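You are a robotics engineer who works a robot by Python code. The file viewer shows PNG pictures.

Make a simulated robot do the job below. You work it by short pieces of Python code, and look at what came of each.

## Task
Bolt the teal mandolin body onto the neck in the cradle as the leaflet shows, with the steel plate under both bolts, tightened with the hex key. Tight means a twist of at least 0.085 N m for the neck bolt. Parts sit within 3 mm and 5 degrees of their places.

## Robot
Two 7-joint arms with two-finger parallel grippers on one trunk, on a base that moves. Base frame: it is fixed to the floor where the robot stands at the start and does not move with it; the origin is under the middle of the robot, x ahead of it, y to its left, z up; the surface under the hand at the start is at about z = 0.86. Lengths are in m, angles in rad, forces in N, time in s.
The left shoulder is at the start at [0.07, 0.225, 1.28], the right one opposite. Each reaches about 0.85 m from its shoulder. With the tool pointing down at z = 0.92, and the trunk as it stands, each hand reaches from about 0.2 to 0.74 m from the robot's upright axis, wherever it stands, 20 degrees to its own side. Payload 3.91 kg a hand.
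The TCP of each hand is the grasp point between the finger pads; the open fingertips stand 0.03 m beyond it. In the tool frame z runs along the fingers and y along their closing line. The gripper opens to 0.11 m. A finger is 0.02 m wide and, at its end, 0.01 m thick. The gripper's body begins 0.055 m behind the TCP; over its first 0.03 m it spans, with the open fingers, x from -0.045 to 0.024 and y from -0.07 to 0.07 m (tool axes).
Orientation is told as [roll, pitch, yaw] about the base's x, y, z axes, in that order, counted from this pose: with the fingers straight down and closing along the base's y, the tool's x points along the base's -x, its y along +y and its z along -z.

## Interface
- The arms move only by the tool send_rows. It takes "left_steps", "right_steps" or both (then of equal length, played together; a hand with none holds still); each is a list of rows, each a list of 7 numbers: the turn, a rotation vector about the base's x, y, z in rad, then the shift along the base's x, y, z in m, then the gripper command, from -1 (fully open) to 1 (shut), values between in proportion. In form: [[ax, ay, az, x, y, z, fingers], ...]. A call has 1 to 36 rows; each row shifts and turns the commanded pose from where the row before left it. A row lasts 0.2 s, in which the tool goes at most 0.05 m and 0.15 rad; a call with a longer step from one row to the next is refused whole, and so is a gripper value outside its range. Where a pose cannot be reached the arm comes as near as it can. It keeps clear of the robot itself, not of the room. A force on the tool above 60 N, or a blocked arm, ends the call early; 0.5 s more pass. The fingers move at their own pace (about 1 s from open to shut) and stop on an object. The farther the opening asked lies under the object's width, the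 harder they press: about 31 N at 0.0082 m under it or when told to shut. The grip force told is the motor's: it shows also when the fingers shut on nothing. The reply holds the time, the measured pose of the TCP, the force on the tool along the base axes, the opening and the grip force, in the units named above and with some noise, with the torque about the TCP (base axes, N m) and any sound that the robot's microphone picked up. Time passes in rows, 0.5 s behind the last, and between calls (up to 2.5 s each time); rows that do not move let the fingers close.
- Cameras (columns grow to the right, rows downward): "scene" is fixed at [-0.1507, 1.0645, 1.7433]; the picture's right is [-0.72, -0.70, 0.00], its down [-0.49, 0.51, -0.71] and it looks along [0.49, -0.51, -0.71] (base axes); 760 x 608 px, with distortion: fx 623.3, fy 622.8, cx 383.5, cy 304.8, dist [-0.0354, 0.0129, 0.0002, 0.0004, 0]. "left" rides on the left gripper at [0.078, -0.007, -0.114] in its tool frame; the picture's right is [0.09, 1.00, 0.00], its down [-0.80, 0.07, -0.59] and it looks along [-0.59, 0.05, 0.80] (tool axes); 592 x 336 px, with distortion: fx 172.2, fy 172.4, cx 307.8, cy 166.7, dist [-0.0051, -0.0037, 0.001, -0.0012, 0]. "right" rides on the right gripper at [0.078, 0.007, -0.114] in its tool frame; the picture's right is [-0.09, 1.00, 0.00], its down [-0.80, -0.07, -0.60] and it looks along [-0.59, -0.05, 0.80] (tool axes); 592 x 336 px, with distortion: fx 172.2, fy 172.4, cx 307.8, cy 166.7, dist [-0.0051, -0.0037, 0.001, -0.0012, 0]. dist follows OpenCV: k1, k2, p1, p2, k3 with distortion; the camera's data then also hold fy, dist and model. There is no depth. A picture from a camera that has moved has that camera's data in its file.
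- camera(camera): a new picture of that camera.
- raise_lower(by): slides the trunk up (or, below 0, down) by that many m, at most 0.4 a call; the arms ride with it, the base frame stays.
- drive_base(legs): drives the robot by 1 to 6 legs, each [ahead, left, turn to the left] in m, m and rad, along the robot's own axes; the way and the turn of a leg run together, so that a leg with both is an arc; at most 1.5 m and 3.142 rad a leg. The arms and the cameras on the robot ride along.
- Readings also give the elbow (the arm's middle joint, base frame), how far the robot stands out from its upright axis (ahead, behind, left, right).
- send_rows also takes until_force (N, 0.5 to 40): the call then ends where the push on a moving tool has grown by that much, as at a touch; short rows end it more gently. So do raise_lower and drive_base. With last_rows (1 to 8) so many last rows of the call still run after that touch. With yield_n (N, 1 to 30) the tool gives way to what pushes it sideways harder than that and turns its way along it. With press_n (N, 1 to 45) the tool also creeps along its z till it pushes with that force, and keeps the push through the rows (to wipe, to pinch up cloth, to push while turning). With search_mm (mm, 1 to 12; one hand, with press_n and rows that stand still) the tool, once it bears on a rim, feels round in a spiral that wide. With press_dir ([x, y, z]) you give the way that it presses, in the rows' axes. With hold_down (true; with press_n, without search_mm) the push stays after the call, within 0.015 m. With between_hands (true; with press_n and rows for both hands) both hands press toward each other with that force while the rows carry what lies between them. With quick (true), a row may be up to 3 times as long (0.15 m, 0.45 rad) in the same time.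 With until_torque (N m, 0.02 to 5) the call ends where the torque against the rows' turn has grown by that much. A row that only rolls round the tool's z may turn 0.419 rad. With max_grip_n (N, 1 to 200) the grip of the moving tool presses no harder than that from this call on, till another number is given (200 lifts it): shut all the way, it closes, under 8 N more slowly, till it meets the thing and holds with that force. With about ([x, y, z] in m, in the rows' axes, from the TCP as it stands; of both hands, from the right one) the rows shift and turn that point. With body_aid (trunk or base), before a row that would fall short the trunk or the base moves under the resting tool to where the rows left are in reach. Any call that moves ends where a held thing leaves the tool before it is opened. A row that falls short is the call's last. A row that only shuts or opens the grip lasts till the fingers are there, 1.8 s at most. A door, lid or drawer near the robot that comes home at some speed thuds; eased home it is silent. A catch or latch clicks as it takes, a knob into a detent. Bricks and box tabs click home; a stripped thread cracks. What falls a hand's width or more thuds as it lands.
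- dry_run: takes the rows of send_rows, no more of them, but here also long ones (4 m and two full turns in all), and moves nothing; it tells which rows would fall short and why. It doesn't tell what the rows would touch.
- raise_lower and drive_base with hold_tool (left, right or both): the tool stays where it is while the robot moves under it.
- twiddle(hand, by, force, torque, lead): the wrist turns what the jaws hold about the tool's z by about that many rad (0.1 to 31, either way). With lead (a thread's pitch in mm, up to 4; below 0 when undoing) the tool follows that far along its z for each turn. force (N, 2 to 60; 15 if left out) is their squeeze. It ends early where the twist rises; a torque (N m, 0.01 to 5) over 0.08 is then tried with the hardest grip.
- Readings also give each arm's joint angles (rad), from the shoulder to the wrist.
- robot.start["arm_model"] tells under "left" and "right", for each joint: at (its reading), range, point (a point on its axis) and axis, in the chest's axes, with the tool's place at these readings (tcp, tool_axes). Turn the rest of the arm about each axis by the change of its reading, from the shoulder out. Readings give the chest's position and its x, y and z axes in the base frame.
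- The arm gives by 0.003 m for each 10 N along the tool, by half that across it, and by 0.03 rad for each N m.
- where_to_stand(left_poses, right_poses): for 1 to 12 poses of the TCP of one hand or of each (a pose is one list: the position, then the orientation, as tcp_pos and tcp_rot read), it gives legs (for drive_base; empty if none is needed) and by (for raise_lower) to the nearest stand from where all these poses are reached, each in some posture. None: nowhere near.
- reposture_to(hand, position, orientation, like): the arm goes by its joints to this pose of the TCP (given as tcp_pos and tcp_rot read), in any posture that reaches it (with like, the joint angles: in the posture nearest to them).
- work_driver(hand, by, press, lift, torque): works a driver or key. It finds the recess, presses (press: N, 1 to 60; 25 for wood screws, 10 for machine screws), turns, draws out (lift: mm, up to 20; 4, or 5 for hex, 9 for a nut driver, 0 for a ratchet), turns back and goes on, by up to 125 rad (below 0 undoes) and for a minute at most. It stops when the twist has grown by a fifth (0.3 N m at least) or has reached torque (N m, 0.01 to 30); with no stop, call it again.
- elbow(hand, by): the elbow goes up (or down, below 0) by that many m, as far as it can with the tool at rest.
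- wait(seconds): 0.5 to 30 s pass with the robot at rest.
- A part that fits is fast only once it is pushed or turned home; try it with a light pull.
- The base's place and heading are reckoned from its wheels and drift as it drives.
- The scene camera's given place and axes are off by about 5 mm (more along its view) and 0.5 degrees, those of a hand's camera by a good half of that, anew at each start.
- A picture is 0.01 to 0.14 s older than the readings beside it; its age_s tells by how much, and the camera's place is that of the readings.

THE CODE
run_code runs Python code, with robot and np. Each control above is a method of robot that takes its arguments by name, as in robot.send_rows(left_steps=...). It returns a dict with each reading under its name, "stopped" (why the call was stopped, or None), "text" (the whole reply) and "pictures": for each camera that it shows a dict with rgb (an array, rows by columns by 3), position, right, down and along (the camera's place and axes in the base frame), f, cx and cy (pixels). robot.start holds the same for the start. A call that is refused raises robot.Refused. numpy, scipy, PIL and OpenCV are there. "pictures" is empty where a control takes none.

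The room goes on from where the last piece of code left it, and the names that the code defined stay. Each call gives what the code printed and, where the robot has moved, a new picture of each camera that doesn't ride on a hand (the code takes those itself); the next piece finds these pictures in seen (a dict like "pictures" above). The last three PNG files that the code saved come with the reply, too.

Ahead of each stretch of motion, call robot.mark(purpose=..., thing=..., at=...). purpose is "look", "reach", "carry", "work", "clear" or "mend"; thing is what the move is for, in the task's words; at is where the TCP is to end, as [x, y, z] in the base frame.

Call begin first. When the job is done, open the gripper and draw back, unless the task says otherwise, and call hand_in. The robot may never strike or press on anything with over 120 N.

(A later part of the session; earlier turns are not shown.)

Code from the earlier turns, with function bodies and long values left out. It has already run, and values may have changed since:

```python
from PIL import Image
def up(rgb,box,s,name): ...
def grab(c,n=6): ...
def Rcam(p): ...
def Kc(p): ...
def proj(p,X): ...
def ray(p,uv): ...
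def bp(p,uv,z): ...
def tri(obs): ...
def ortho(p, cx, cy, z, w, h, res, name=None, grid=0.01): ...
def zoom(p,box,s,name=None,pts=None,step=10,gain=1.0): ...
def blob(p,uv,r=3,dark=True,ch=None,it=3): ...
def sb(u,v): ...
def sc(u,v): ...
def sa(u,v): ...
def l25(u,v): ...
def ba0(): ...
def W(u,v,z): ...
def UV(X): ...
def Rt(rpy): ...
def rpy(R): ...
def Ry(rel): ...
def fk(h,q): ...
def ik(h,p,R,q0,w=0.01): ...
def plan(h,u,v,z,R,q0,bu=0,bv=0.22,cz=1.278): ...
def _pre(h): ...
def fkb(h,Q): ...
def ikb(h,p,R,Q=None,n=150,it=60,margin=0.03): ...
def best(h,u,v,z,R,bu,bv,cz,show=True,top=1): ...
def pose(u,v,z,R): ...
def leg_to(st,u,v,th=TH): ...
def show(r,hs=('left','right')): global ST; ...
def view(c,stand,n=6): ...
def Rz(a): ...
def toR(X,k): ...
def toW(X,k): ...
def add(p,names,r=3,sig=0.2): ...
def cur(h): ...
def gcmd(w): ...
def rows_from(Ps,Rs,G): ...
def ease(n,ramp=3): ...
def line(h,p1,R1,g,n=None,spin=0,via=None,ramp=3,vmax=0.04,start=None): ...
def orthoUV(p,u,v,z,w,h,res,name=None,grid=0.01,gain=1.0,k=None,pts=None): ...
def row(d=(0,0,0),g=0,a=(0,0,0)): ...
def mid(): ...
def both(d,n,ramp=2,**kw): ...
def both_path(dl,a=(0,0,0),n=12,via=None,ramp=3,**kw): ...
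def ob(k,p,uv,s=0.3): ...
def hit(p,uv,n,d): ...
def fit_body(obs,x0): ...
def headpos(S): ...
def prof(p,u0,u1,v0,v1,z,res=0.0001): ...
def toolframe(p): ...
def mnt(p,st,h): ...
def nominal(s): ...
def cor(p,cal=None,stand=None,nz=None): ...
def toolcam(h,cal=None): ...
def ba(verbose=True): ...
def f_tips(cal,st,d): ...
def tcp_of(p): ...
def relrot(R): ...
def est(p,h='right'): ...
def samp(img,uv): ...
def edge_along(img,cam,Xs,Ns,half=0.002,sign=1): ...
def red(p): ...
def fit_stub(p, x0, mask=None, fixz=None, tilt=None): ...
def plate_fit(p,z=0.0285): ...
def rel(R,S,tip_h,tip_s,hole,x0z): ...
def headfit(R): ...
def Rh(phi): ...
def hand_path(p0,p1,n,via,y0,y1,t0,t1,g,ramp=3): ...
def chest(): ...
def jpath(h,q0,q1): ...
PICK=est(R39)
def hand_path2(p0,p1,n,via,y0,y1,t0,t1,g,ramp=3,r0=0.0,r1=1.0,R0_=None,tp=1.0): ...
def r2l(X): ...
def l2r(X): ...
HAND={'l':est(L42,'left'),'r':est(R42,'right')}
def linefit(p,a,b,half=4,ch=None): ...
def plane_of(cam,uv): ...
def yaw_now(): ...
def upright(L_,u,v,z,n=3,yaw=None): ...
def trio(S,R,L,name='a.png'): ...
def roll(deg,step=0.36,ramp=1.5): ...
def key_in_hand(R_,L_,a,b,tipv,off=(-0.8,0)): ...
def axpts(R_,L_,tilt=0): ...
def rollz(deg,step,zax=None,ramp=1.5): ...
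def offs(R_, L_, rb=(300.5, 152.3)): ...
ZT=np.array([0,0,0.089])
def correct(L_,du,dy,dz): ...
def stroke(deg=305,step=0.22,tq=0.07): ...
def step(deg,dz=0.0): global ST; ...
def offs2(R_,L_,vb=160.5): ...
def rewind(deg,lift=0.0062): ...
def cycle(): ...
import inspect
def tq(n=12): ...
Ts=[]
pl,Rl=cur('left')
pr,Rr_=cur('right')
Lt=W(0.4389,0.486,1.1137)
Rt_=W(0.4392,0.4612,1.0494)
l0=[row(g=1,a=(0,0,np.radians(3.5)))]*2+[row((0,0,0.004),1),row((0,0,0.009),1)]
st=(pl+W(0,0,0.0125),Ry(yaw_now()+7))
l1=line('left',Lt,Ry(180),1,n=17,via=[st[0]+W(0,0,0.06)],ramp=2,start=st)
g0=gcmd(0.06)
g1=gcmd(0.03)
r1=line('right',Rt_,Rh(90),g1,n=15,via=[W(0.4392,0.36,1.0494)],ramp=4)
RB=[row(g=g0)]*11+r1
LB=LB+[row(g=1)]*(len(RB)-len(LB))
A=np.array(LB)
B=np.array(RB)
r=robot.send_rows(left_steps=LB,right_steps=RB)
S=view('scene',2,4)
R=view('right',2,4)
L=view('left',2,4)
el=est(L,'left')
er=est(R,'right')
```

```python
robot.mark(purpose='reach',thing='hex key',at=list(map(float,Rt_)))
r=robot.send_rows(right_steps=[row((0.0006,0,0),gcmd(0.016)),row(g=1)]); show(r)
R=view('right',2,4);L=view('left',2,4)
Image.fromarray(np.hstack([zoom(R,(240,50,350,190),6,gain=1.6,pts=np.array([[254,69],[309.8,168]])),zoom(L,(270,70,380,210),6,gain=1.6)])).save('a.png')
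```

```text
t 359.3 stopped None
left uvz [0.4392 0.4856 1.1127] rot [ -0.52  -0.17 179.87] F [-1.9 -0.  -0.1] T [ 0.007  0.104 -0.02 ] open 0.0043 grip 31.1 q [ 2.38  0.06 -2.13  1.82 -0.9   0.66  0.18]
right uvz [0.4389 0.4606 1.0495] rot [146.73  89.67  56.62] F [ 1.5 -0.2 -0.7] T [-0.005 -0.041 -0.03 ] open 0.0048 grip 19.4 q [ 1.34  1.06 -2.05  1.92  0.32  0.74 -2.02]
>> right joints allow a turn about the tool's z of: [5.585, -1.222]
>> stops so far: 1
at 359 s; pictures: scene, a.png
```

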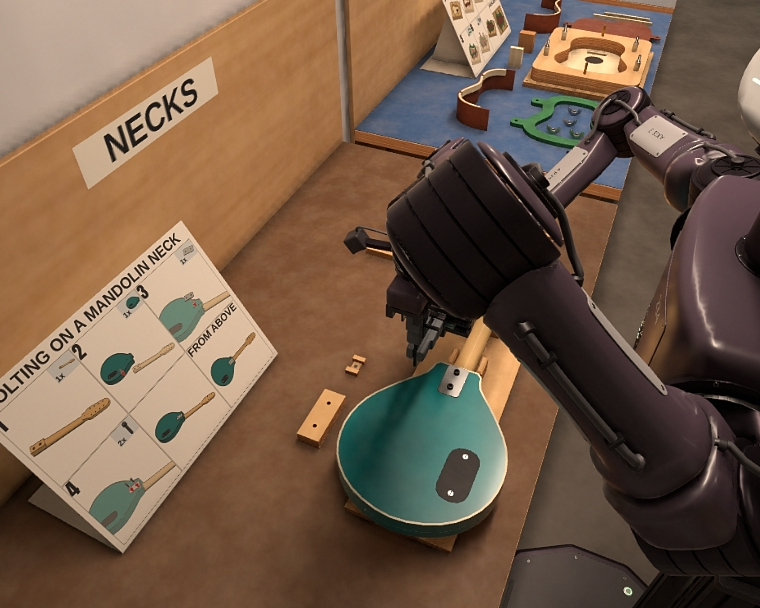

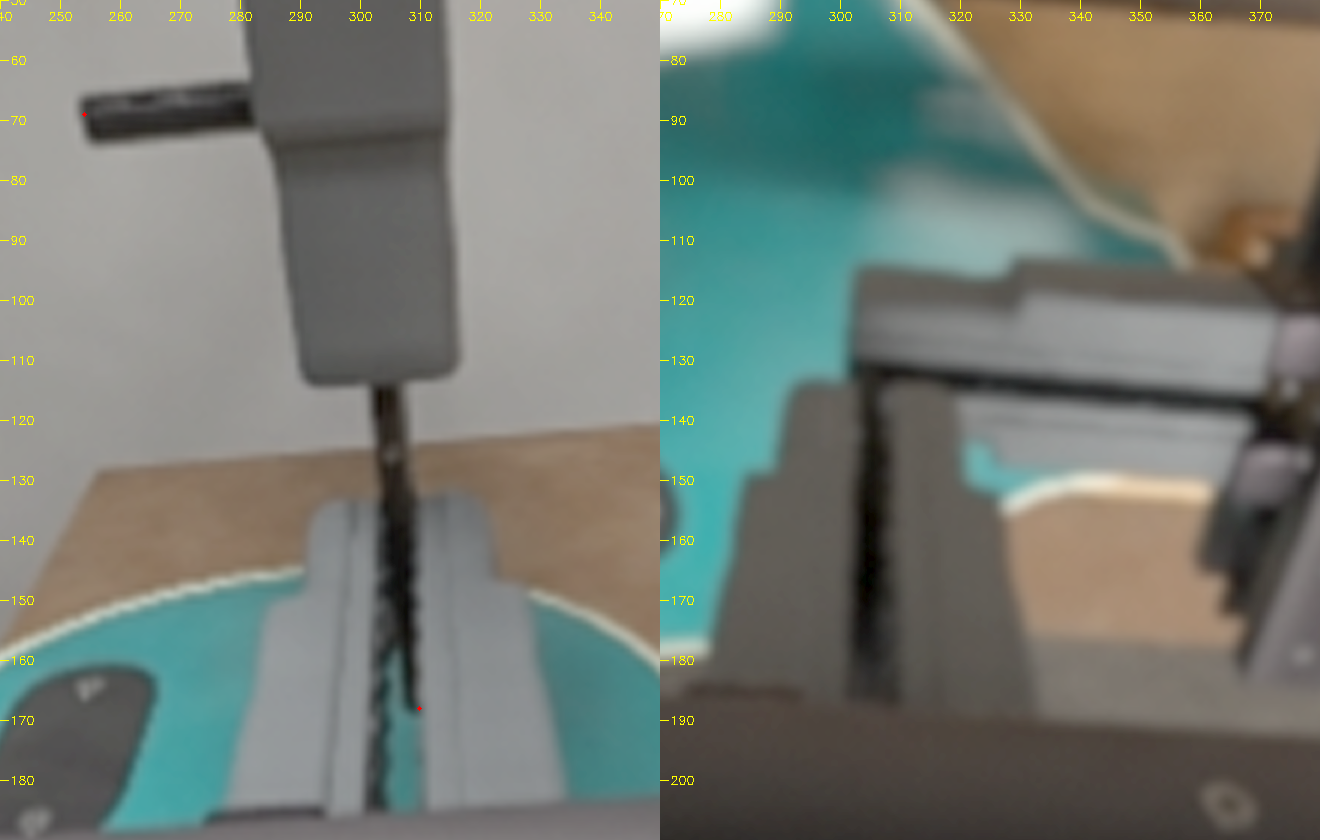

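```python
pl,Rl=cur('left'); pr,Rr_=cur('right')
HOV=PICK[0]+W(0,0,0.03)
rr,Ps,Rs=hand_path2(pr,HOV,32,[W(0.45,0.1,1.08),PICK[0]+W(0,0,0.18)],270,90.6,90,0,1,r0=0.0,r1=0.97,R0_=Rr_)
RB=[row(g=1)]*4+rr
go=gcmd(0.04)
LP=W(0.41,0.75,1.12)
l0=[row(g=go),row((0,0,0.012),go),row((0,0,0.024),go)]
st=(pl+W(0,0,0.036),Rl)
l1=line('left',LP,Ry(180),go,n=16,via=[st[0]+W(0,0,0.07),W(0.42,0.68,1.17)],ramp=2,start=st)
for i,x in enumerate(l1): x[6]=float(go+(-1-go)*np.clip((i-3)/8,0,1))
LB=l0+l1; LB=LB+[row(g=-1)]*(len(RB)-len(LB))
A=np.array(LB);B=np.array(RB)
print(len(LB),np.linalg.norm(A[:,3:6],axis=1).max(),np.linalg.norm(B[:,:3],axis=1).max(),np.linalg.norm(B[:,3:6],axis=1).max())
for i,(a,b) in enumerate(zip(pl+np.cumsum(A[:,3:6],0),pr+np.cumsum(B[:,3:6],0))):
    Rk=Rs[max(0,i-3)]
    print(i,UV(a),UV(b),'key top',UV(b+Rk@np.array([0.065,0,0.025])),'cam',UV(b+Rk@np.array([0.078,0,-0.114])))
print(robot.dry_run(left_steps=LB,right_steps=RB)['text'])
```

```text
36 0.0260538399883519 0.12369305621049469 0.0339813647008559
0 [0.4392 0.4856 1.1127] [0.4389 0.4606 1.0495] key top [0.4387 0.4853 1.1146] cam [0.4384 0.3462 1.1269]
1 [0.4392 0.4856 1.1247] [0.4389 0.4606 1.0495] key top [0.4387 0.4853 1.1146] cam [0.4384 0.3462 1.1269]
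2 [0.4392 0.4856 1.1487] [0.4389 0.4606 1.0495] key top [0.4387 0.4853 1.1146] cam [0.4384 0.3462 1.1269]
3 [0.4392 0.4859 1.153 ] [0.4389 0.4606 1.0495] key top [0.4387 0.4853 1.1146] cam [0.4384 0.3462 1.1269]
4 [0.4389 0.489  1.1629] [0.4391 0.4532 1.0501] key top [0.4395 0.4786 1.115 ] cam [0.4361 0.3397 1.1288]
5 [0.438  0.4974 1.1723] [0.4395 0.4338 1.0517] key top [0.4416 0.461  1.1158] cam [0.43   0.3231 1.1338]
6 [0.4367 0.5101 1.1788] [0.4396 0.4032 1.0542] key top [0.4449 0.4331 1.1169] cam [0.4204 0.2979 1.1415]
7 [0.4351 0.5266 1.1825] [0.439  0.3694 1.0568] key top [0.4485 0.4018 1.1177] cam [0.4097 0.2716 1.1498]
8 [0.4331 0.5461 1.1836] [0.4376 0.337  1.0591] key top [0.452  0.3712 1.118 ] cam [0.3998 0.2479 1.1577]
9 [0.4308 0.568  1.1825] [0.4355 0.306  1.061 ] key top [0.4552 0.3412 1.1178] cam [0.391  0.2265 1.1648]
10 [0.4283 0.5916 1.1793] [0.4328 0.2765 1.0626] key top [0.458  0.3119 1.1171] cam [0.3832 0.2072 1.1713]
11 [0.4257 0.6162 1.1744] [0.4295 0.2485 1.0638] key top [0.4605 0.283  1.1158] cam [0.3768 0.1896 1.1771]
12 [0.423  0.6412 1.1679] [0.4257 0.2218 1.0646] key top [0.4624 0.2546 1.1139] cam [0.3716 0.1734 1.1821]
13 [0.4203 0.6659 1.1602] [0.4214 0.1966 1.065 ] key top [0.4637 0.2266 1.1115] cam [0.3678 0.1582 1.1864]
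14 [0.4176 0.6897 1.1513] [0.4168 0.1727 1.0649] key top [0.4643 0.1991 1.1084] cam [0.3653 0.1438 1.1897]
15 [0.4149 0.7118 1.1417] [0.4118 0.1502 1.0643] key top [0.4641 0.1721 1.1047] cam [0.3639 0.1298 1.1922]
16 [0.4125 0.7316 1.1315] [0.4065 0.129  1.0631] key top [0.463  0.1456 1.1003] cam [0.3637 0.116  1.1938]
17 [0.4106 0.7454 1.1232] [0.401  0.1091 1.0615] key top [0.461  0.1198 1.0953] cam [0.3643 0.1022 1.1944]
18 [0.41 0.75 1.12] [0.3954 0.0906 1.0592] key top [0.4579 0.0947 1.0896] cam [0.3655 0.0883 1.194 ]
19 [0.41 0.75 1.12] [0.3896 0.0733 1.0563] key top [0.4538 0.0704 1.0831] cam [0.3673 0.074  1.1926]
20 [0.41 0.75 1.12] [0.3839 0.0573 1.0528] key top [0.4487 0.0471 1.076 ] cam [0.3693 0.0592 1.1902]
21 [0.41 0.75 1.12] [0.3781 0.0426 1.0486] key top [0.4426 0.025  1.0681] cam [0.3712 0.0441 1.1866]
22 [0.41 0.75 1.12] [0.3724 0.029  1.0438] key top [0.4355 0.0041 1.0595] cam [0.3729 0.0285 1.1819]
23 [0.41 0.75 1.12] [0.3669 0.0167 1.0382] key top [ 0.4275 -0.0153  1.0502] cam [0.3741 0.0126 1.1761]
24 [0.41 0.75 1.12] [0.3615 0.0056 1.0319] key top [ 0.4187 -0.0332  1.04  ] cam [ 0.3746 -0.0036  1.1691]
25 [0.41 0.75 1.12] [ 0.3564 -0.0043  1.0248] key top [ 0.4093 -0.0495  1.029 ] cam [ 0.3743 -0.0198  1.1609]
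26 [0.41 0.75 1.12] [ 0.3517 -0.0131  1.0169] key top [ 0.3993 -0.0639  1.0173] cam [ 0.3728 -0.0359  1.1515]
27 [0.41 0.75 1.12] [ 0.3473 -0.0207  1.0082] key top [ 0.389  -0.0763  1.0047] cam [ 0.3703 -0.0517  1.1408]
28 [0.41 0.75 1.12] [ 0.3433 -0.0272  0.9986] key top [ 0.3785 -0.0868  0.9912] cam [ 0.3665 -0.0668  1.1289]
29 [0.41 0.75 1.12] [ 0.3399 -0.0326  0.9881] key top [ 0.368  -0.0953  0.9769] cam [ 0.3615 -0.081   1.1157]
30 [0.41 0.75 1.12] [ 0.337  -0.0368  0.9767] key top [ 0.3578 -0.1016  0.9618] cam [ 0.3553 -0.094   1.1011]
31 [0.41 0.75 1.12] [ 0.3347 -0.0401  0.9644] key top [ 0.3481 -0.1058  0.9457] cam [ 0.348  -0.1055  1.0853]
32 [0.41 0.75 1.12] [ 0.3331 -0.0422  0.9511] key top [ 0.339  -0.1079  0.9287] cam [ 0.3397 -0.1153  1.0681]
33 [0.41 0.75 1.12] [ 0.3323 -0.0433  0.9388] key top [ 0.333  -0.1082  0.9138] cam [ 0.3331 -0.1213  1.0528]
34 [0.41 0.75 1.12] [ 0.3321 -0.0435  0.9308] key top [ 0.3328 -0.1085  0.9058] cam [ 0.3329 -0.1215  1.0448]
35 [0.41 0.75 1.12] [ 0.3321 -0.0435  0.9278] key top [ 0.3327 -0.1085  0.9028] cam [ 0.3329 -0.1215  1.0418]
every row is in reach
at 359 s; pictures: scene
```

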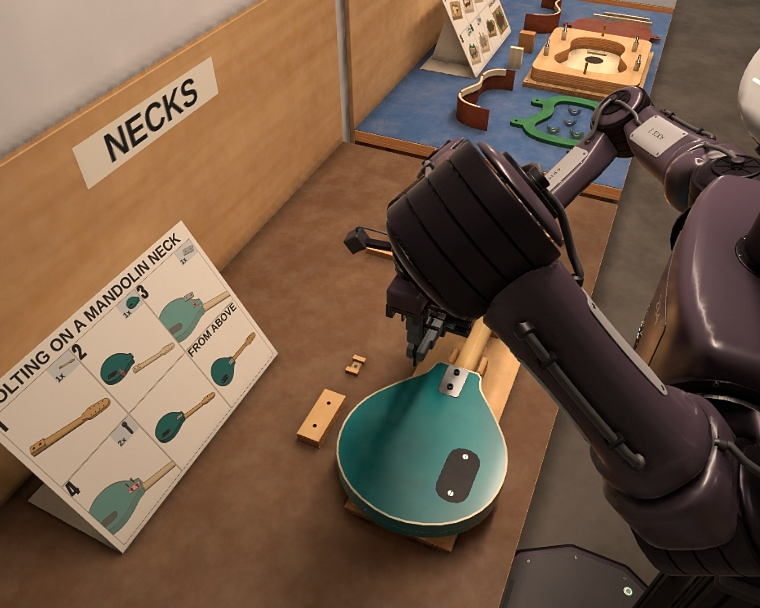

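```python
robot.mark(purpose='carry',thing='hex key, back to its rest',at=list(map(float,PICK[0])))
r=robot.send_rows(left_steps=LB,right_steps=RB); show(r)
S=view('scene',2,4);R=view('right',2,4);L=view('left',2,4)
er=est(R,'right'); print(UV(er[0]),relrot(er[1]))
Image.fromarray(zoom(R,(220,20,400,200),5,gain=1.3,pts=np.array([[254,69],[309.8,168]]))).save('a.png')
Image.fromarray(zoom(S,(500,190,600,290),8,gain=1.3)).save('b.png')
Image.fromarray(L['rgb'].astype(np.uint8)).resize((1184,672)).save('c.png')
```

```text
t 367.6 stopped None
left uvz [0.4112 0.7497 1.1202] rot [  0.23   0.23 179.76] F [ 0.3 -0.3 -0.7] T [-0.007 -0.019  0.03 ] open 0.1095 grip 0.1 q [ 2.58  0.9  -2.4   2.21 -1.26  0.47 -0.44]
right uvz [ 0.3325 -0.042   0.9278] rot [ 0.06 -0.4  90.65] F [ 0.3 -1.  -0.3] T [-0.012  0.026 -0.03 ] open 0.0048 grip 19.2 q [ 1.27  1.75 -1.64  1.72 -1.21  0.   -0.04]
>> left joints allow a turn about the tool's z of: [2.443, -3.491]
>> right joints allow a turn about the tool's z of: [2.967, -2.967]
>> stops so far: 1
[ 0.3323 -0.0431  0.9284] [-0.0263 -0.4667 90.6159]
at 368 s; pictures: scene, a.png, b.png, c.png
```

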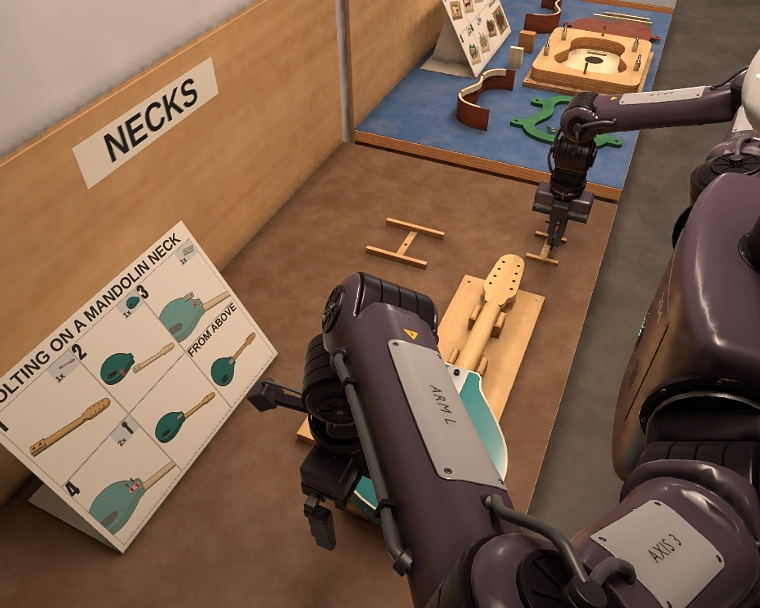

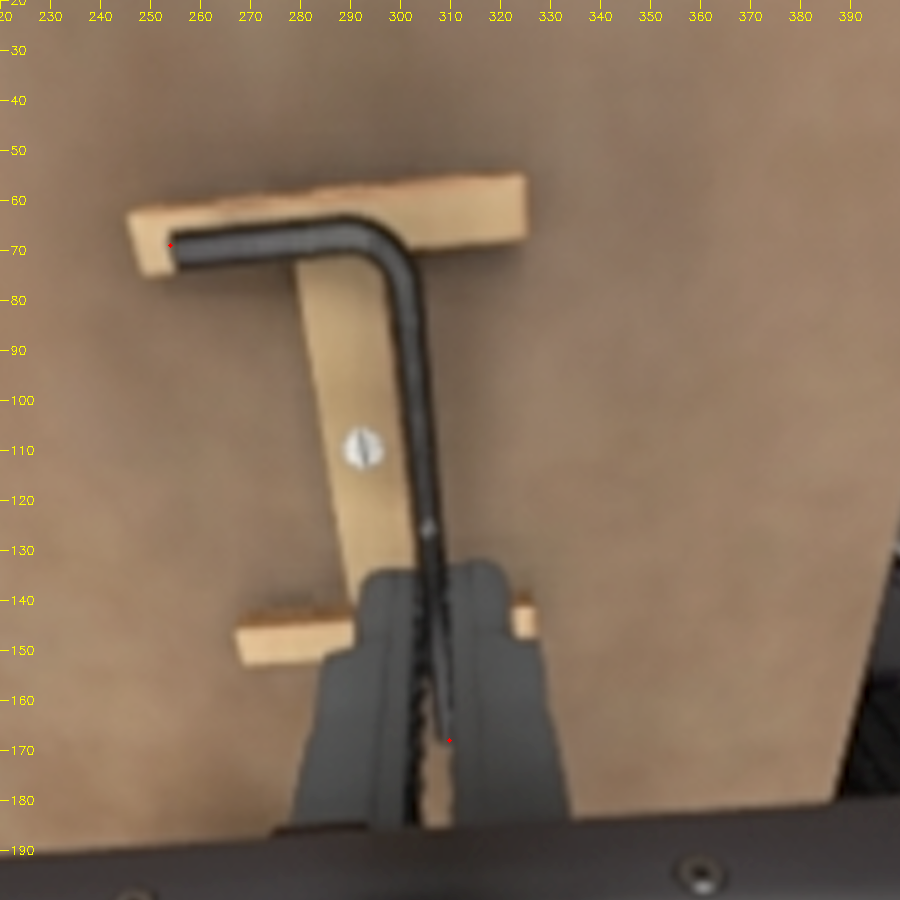

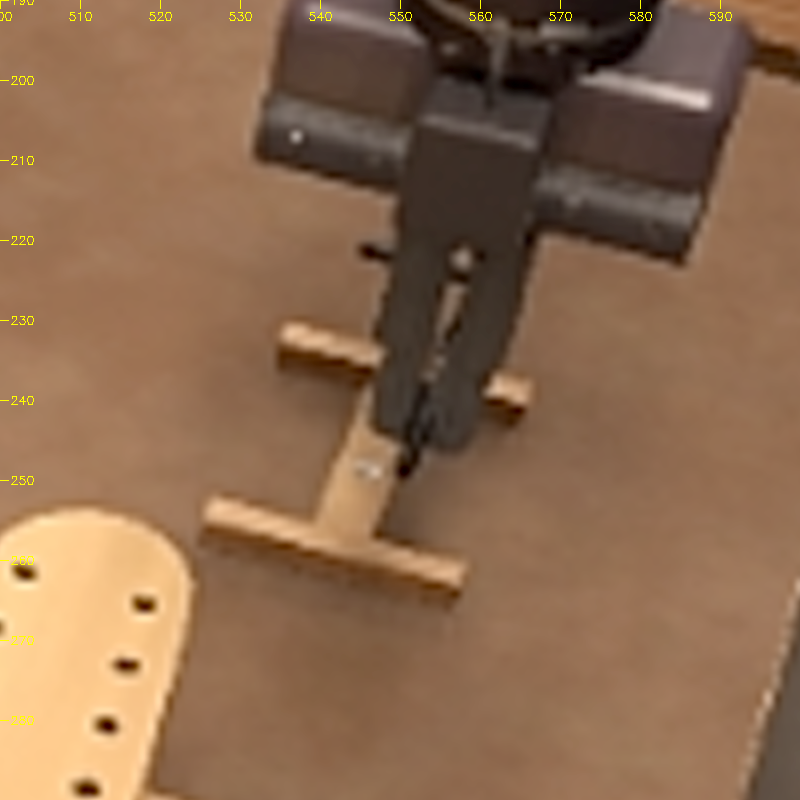

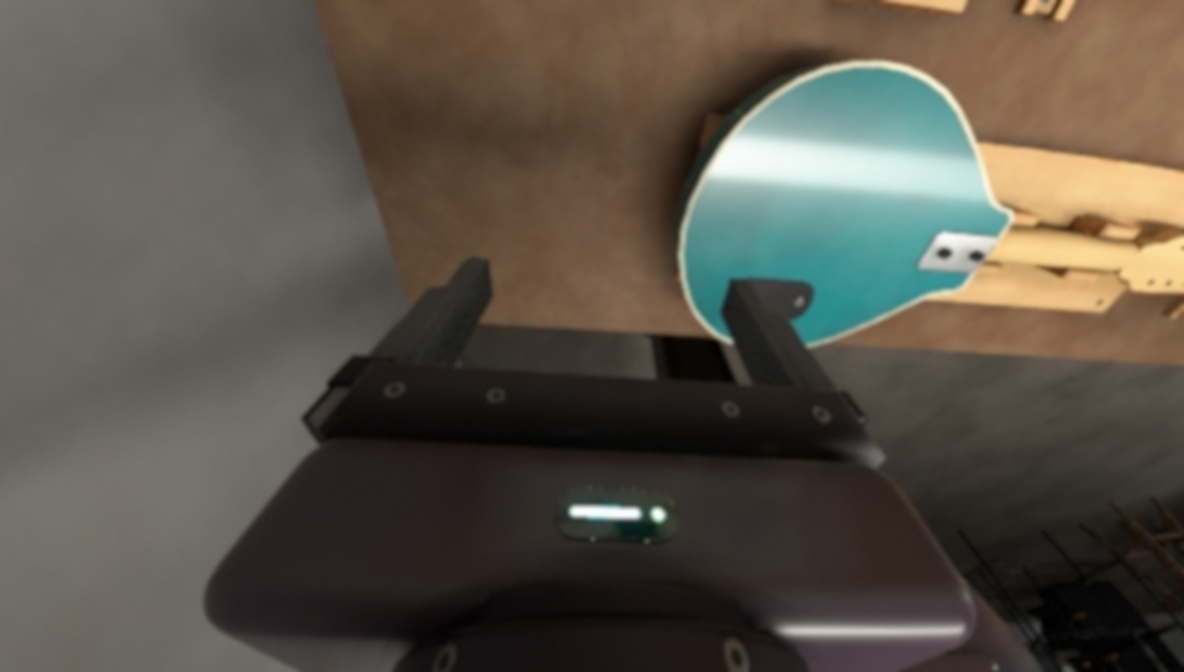

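```python
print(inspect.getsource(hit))
Rc=cor(R)
for nm,px in dict(far_l0=(245.5,63),far_l1=(248.5,75),far_r0=(325,56),far_r1=(325.5,67.5),near_l0=(267,145.5),near_l1=(268.7,153),near_r0=(326,141),near_r1=(327,147.5)).items():
    print(nm,UV(hit(Rc,px,0.8696) if True else 0))
for nm,px in dict(short_end=(254.3,70),bend=(298,68),tip=(309.5,168)).items():
    print(nm,UV(hit(Rc,px,er[0][2]-0.025)))
```

```text
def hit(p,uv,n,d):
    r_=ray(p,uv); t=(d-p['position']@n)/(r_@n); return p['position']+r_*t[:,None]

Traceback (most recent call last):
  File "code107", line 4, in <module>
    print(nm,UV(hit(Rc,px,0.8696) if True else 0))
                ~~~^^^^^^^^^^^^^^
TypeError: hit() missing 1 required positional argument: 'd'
at 368 s; pictures: none, as the robot has not moved
```

```python
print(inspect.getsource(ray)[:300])
for nm,px in dict(far_l0=(245.5,63),far_l1=(248.5,75),far_r0=(325,56),far_r1=(325.5,67.5),near_l0=(267,145.5),near_l1=(268.7,153),near_r0=(326,141),near_r1=(327,147.5)).items():
    print(nm,UV(hit(Rc,np.array([px],float),np.array([0,0,1.]),0.8696)[0]))
for nm,px in dict(short_end=(254.3,70),bend=(298,68),tip=(309.5,168)).items():
    print(nm,UV(hit(Rc,np.array([px],float),np.array([0,0,1.]),er[0][2]-0.025)[0]))
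```

```text
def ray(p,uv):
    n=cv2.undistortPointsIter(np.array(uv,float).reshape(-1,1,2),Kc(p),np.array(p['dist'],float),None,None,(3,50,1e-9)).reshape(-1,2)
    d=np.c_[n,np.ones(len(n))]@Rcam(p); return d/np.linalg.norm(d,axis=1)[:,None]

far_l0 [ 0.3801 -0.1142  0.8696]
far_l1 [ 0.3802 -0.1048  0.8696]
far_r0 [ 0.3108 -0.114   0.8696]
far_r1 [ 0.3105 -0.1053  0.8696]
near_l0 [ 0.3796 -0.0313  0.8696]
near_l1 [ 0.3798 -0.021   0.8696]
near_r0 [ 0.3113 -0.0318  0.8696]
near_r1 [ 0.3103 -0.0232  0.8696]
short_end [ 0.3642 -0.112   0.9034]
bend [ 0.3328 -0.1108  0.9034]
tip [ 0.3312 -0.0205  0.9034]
at 368 s; pictures: none, as the robot has not moved
```

```python
rows=[row((0,-0.0004,-0.008),1),row((0,0,-0.010),1),row((0,0,-0.007),1),row((0,0,-0.003),1)]+[row((0,0,-0.0015),1)]*4
r=robot.send_rows(right_steps=rows,until_force=2.0); show(r,['right'])
S=view('scene',2,4);R=view('right',2,4)
er=est(R,'right'); print(UV(er[0]),relrot(er[1]))
Image.fromarray(zoom(R,(220,20,400,200),5,gain=1.3,pts=np.array([[254,69],[309.8,168]]))).save('a.png')
Image.fromarray(zoom(S,(500,190,600,290),8,gain=1.3)).save('b.png')
```

```text
t 369.9 stopped stopped in row 7 (right hand): the force on the tool changed by as much as was asked; the commanded pose now lies on the row's line, as far along as the tool got
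right uvz [ 0.3321 -0.0435  0.8976] rot [-0.11 -0.34 90.65] F [0.5 0.2 1.1] T [ 0.009 -0.004  0.04 ] open 0.0048 grip 19.4 q [ 1.22  1.71 -1.69  1.68 -1.1   0.   -0.04]
>> right joints allow a turn about the tool's z of: [2.967, -2.967]
>> stops so far: 1
>> stopped in row 7 (right hand): the force on the tool changed by as much as was asked; the commanded pose now lies on the row's line, as far along as the tool got
[ 0.3317 -0.0437  0.8979] [-0.0626 -0.3637 90.6101]
at 370 s; pictures: scene, a.png, b.png
```

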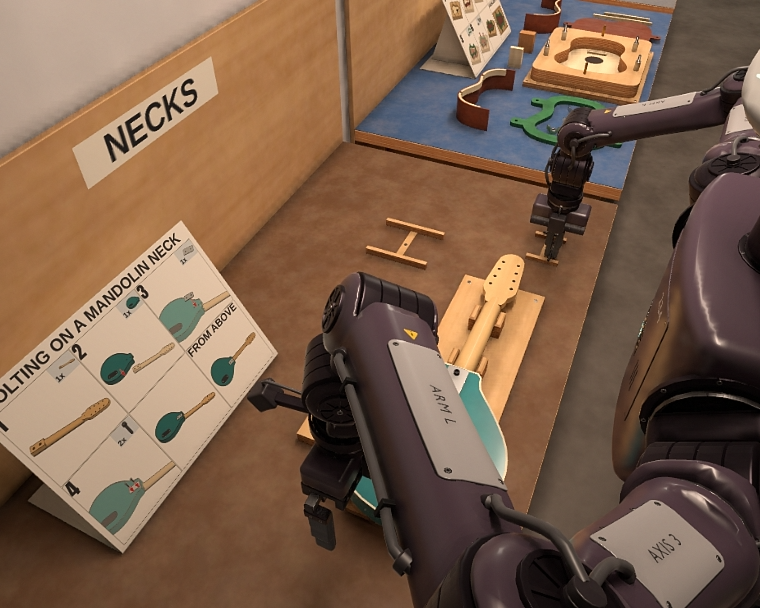

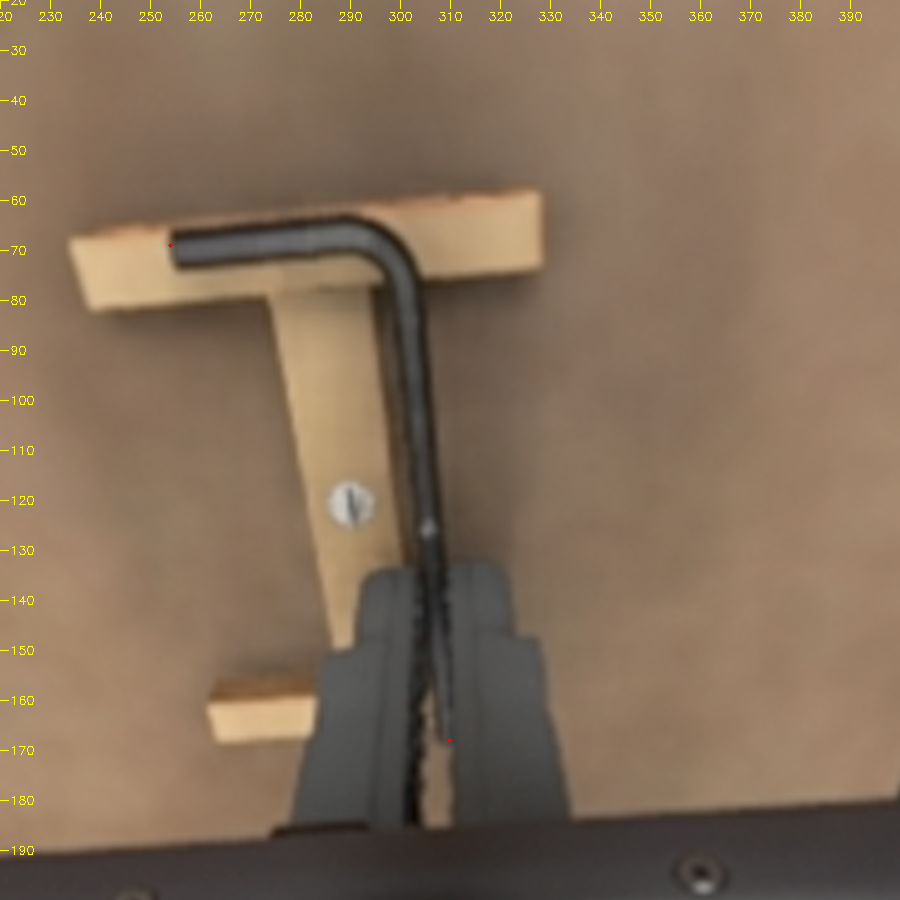

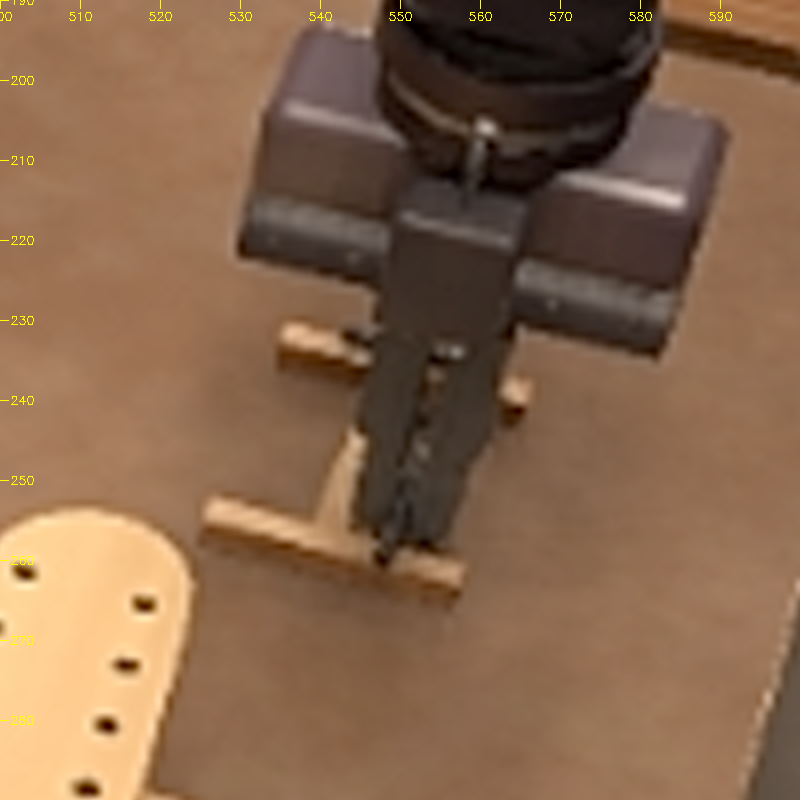

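```python
pr,Rr_=cur('right')
robot.mark(purpose='clear',thing='hex key',at=list(map(float,pr+W(0,0,0.16))))
g=gcmd(0.022)
rows=[row(g=g),row((0,0,0.006),g),row((0,0,0.016),g),row((0,0,0.028),gcmd(0.04)),row((0,0,0.036),gcmd(0.065)),row((0,0,0.036),gcmd(0.09)),row((0,0,0.026),-1),row((0,0,0.012),-1)]
print(robot.dry_run(right_steps=rows)['text'])
r=robot.send_rows(right_steps=rows); show(r)
S=view('scene',2,4);R=view('right',2,4);L=view('left',2,4)
Image.fromarray(R['rgb'].astype(np.uint8)).resize((1184,672)).save('a.png')
Image.fromarray(zoom(S,(430,190,600,400),5,gain=1.3)).save('b.png')
Image.fromarray(zoom(L,(330,10,592,190),5)).save('c.png')
```

```text
every row is in reach
t 372.6 stopped None
left uvz [0.4111 0.7495 1.1204] rot [  0.17   0.23 179.76] F [ 1.2 -0.8  0. ] T [-0.051 -0.023  0.   ] open 0.1095 grip 0.1 q [ 2.58  0.9  -2.39  2.21 -1.26  0.47 -0.44]
right uvz [ 0.3313 -0.0431  1.0586] rot [-0.17 -0.46 90.37] F [ 0.4 -0.5 -0.6] T [0.013 0.006 0.01 ] open 0.1099 grip 0.1 q [ 0.82  1.89 -0.9   1.82 -1.46  0.21  0.01]
>> right joints allow a turn about the tool's z of: [2.967, -3.142]
>> stops so far: 1
at 373 s; pictures: scene, a.png, b.png, c.png
```

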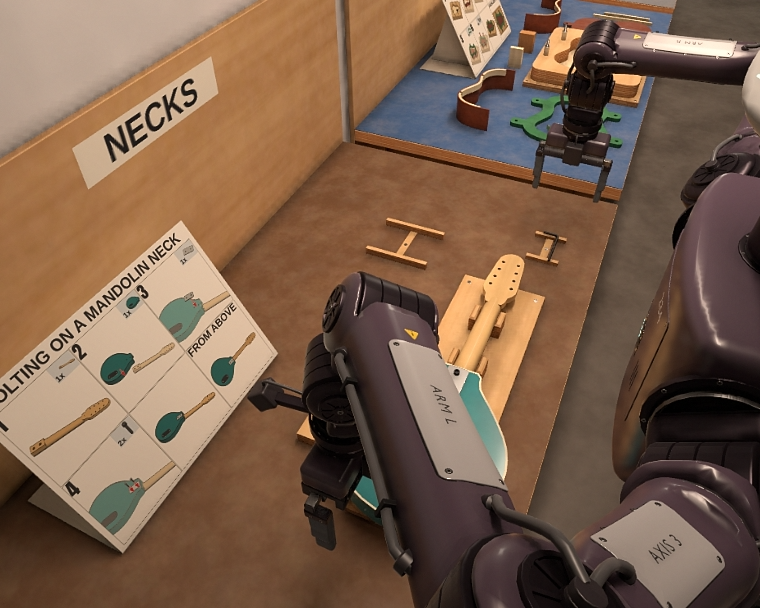

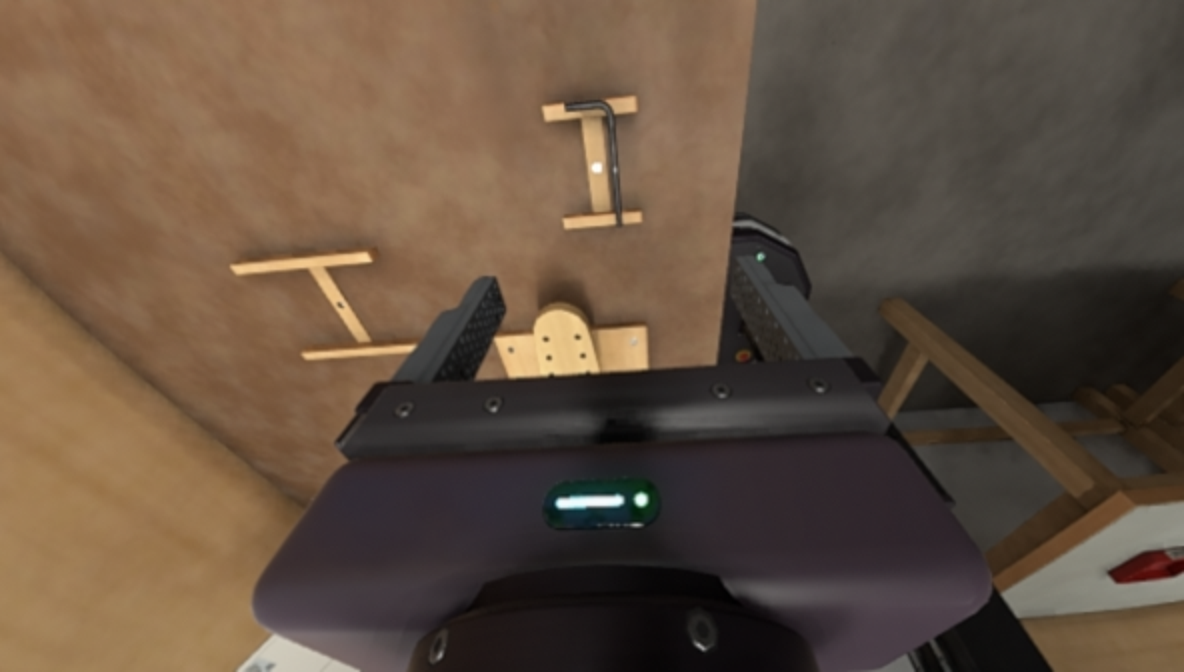

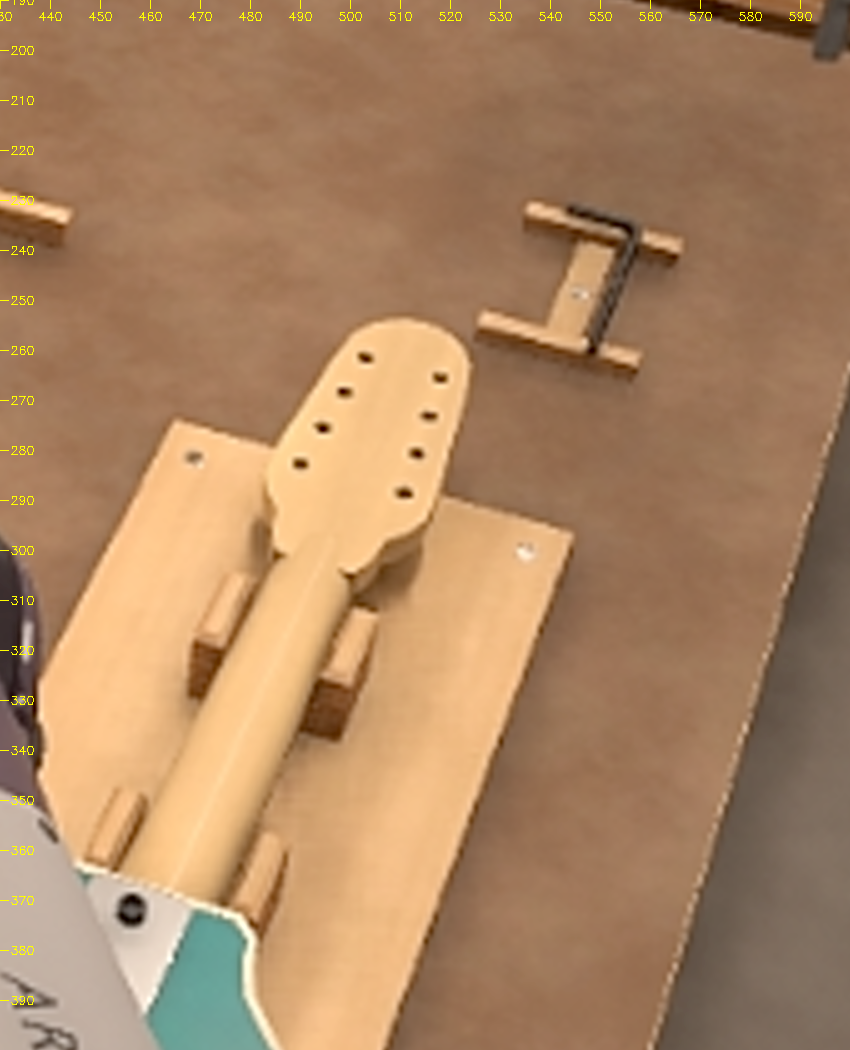

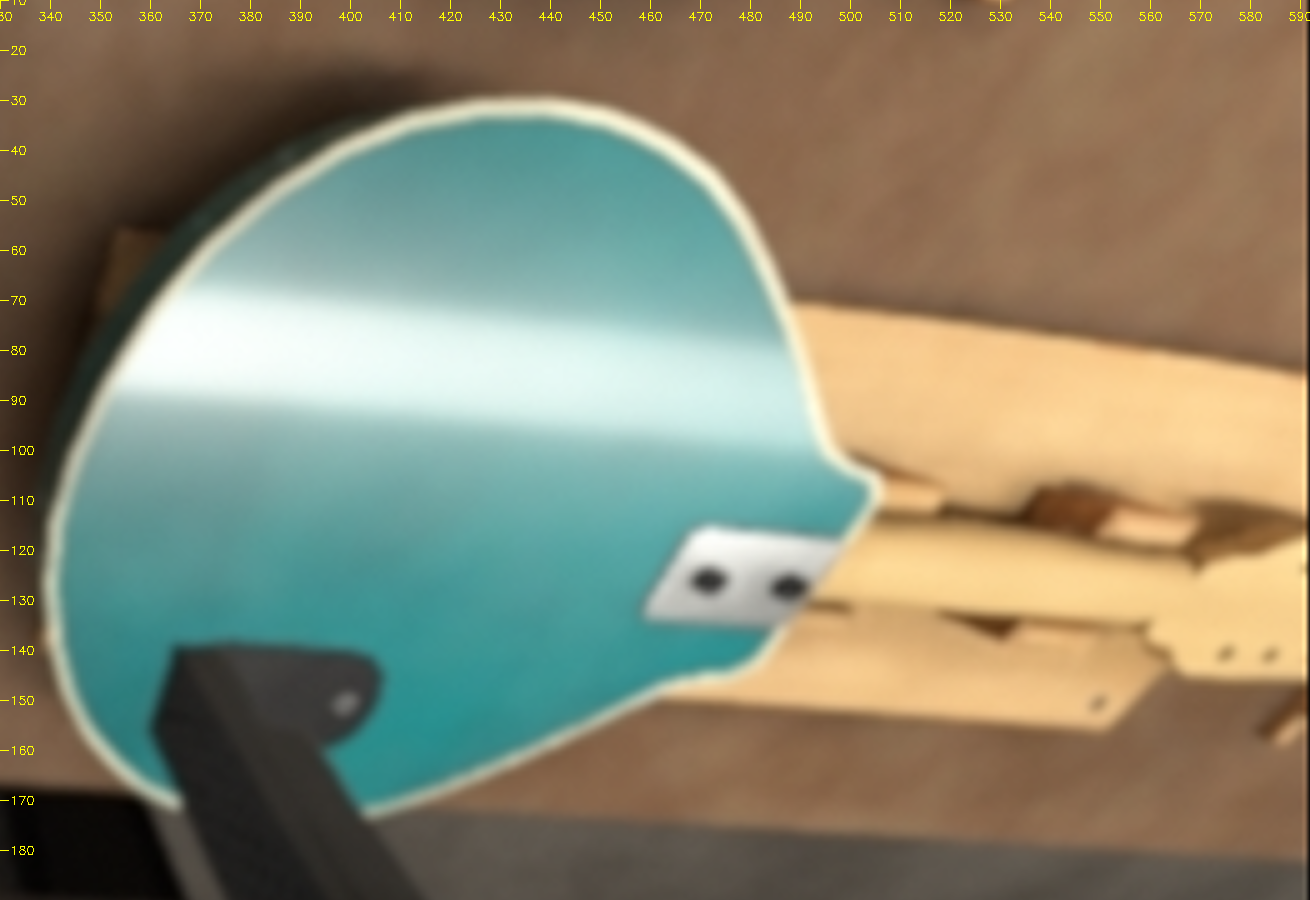

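```python
S0=robot.start['pictures']['scene']
Image.fromarray(np.hstack([S0['rgb'].astype(np.uint8),S['rgb'].astype(np.uint8)])).save('a.png')
Image.fromarray(np.hstack([zoom(S0,(440,210,590,390),4),zoom(S,(440,210,590,390),4)])).save('b.png')
Image.fromarray(zoom(S,(0,215,285,560),3)).save('c.png')
```

```text
at 373 s; pictures: a.png, b.png, c.png
```

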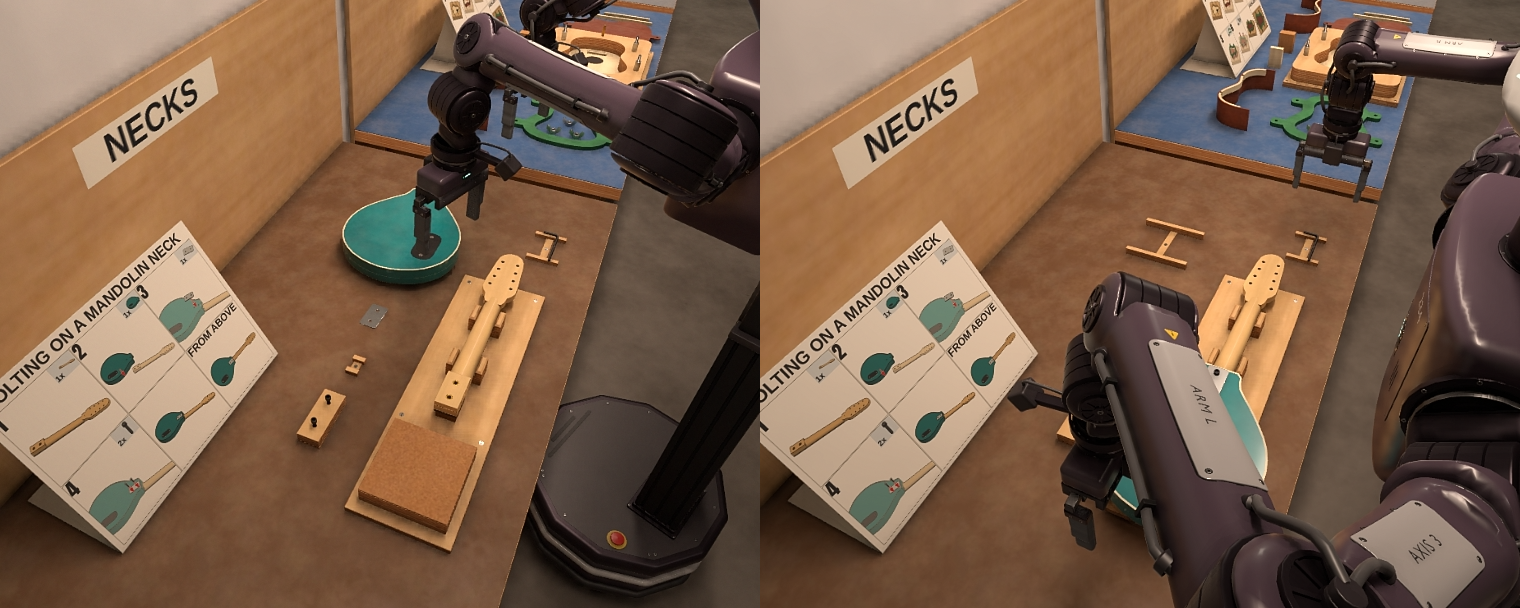

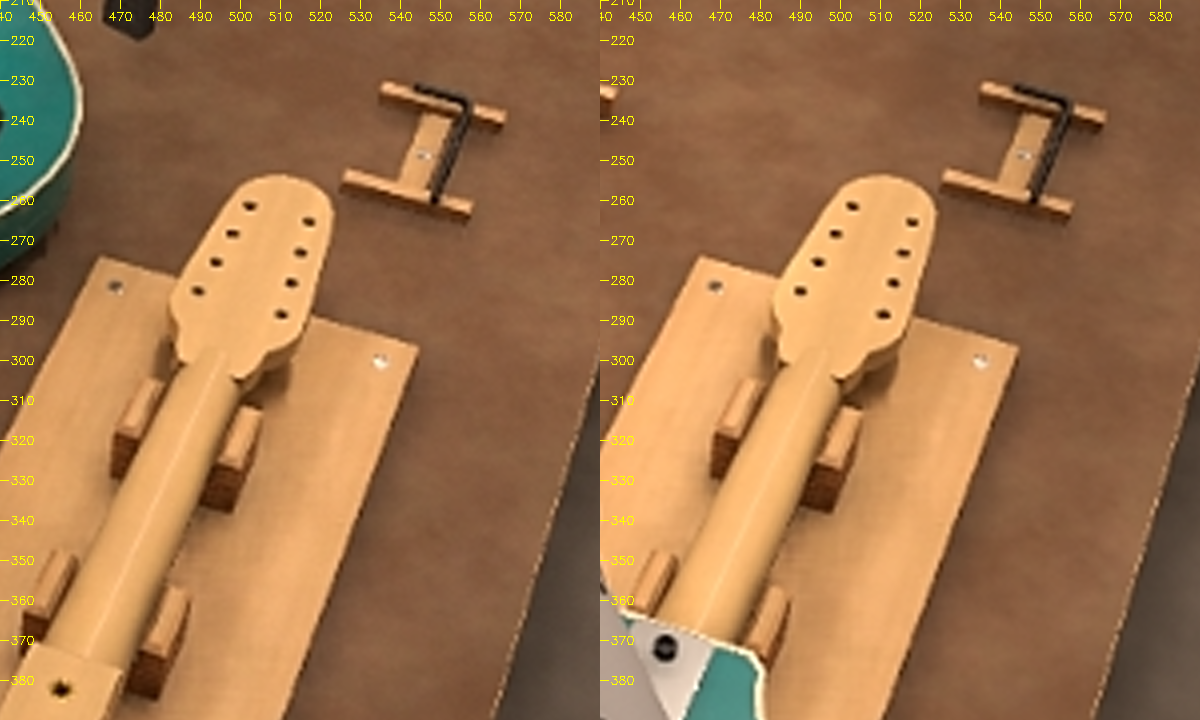

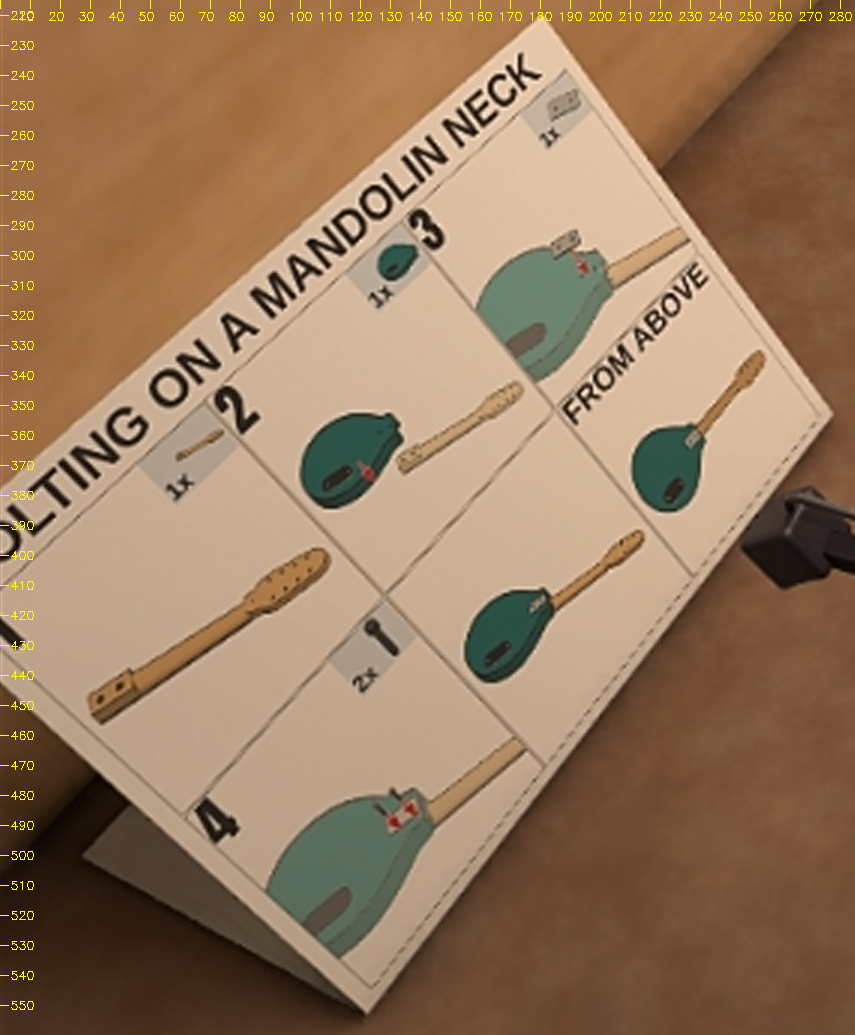

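Request:
hand_in()

```text
Handed in.
```

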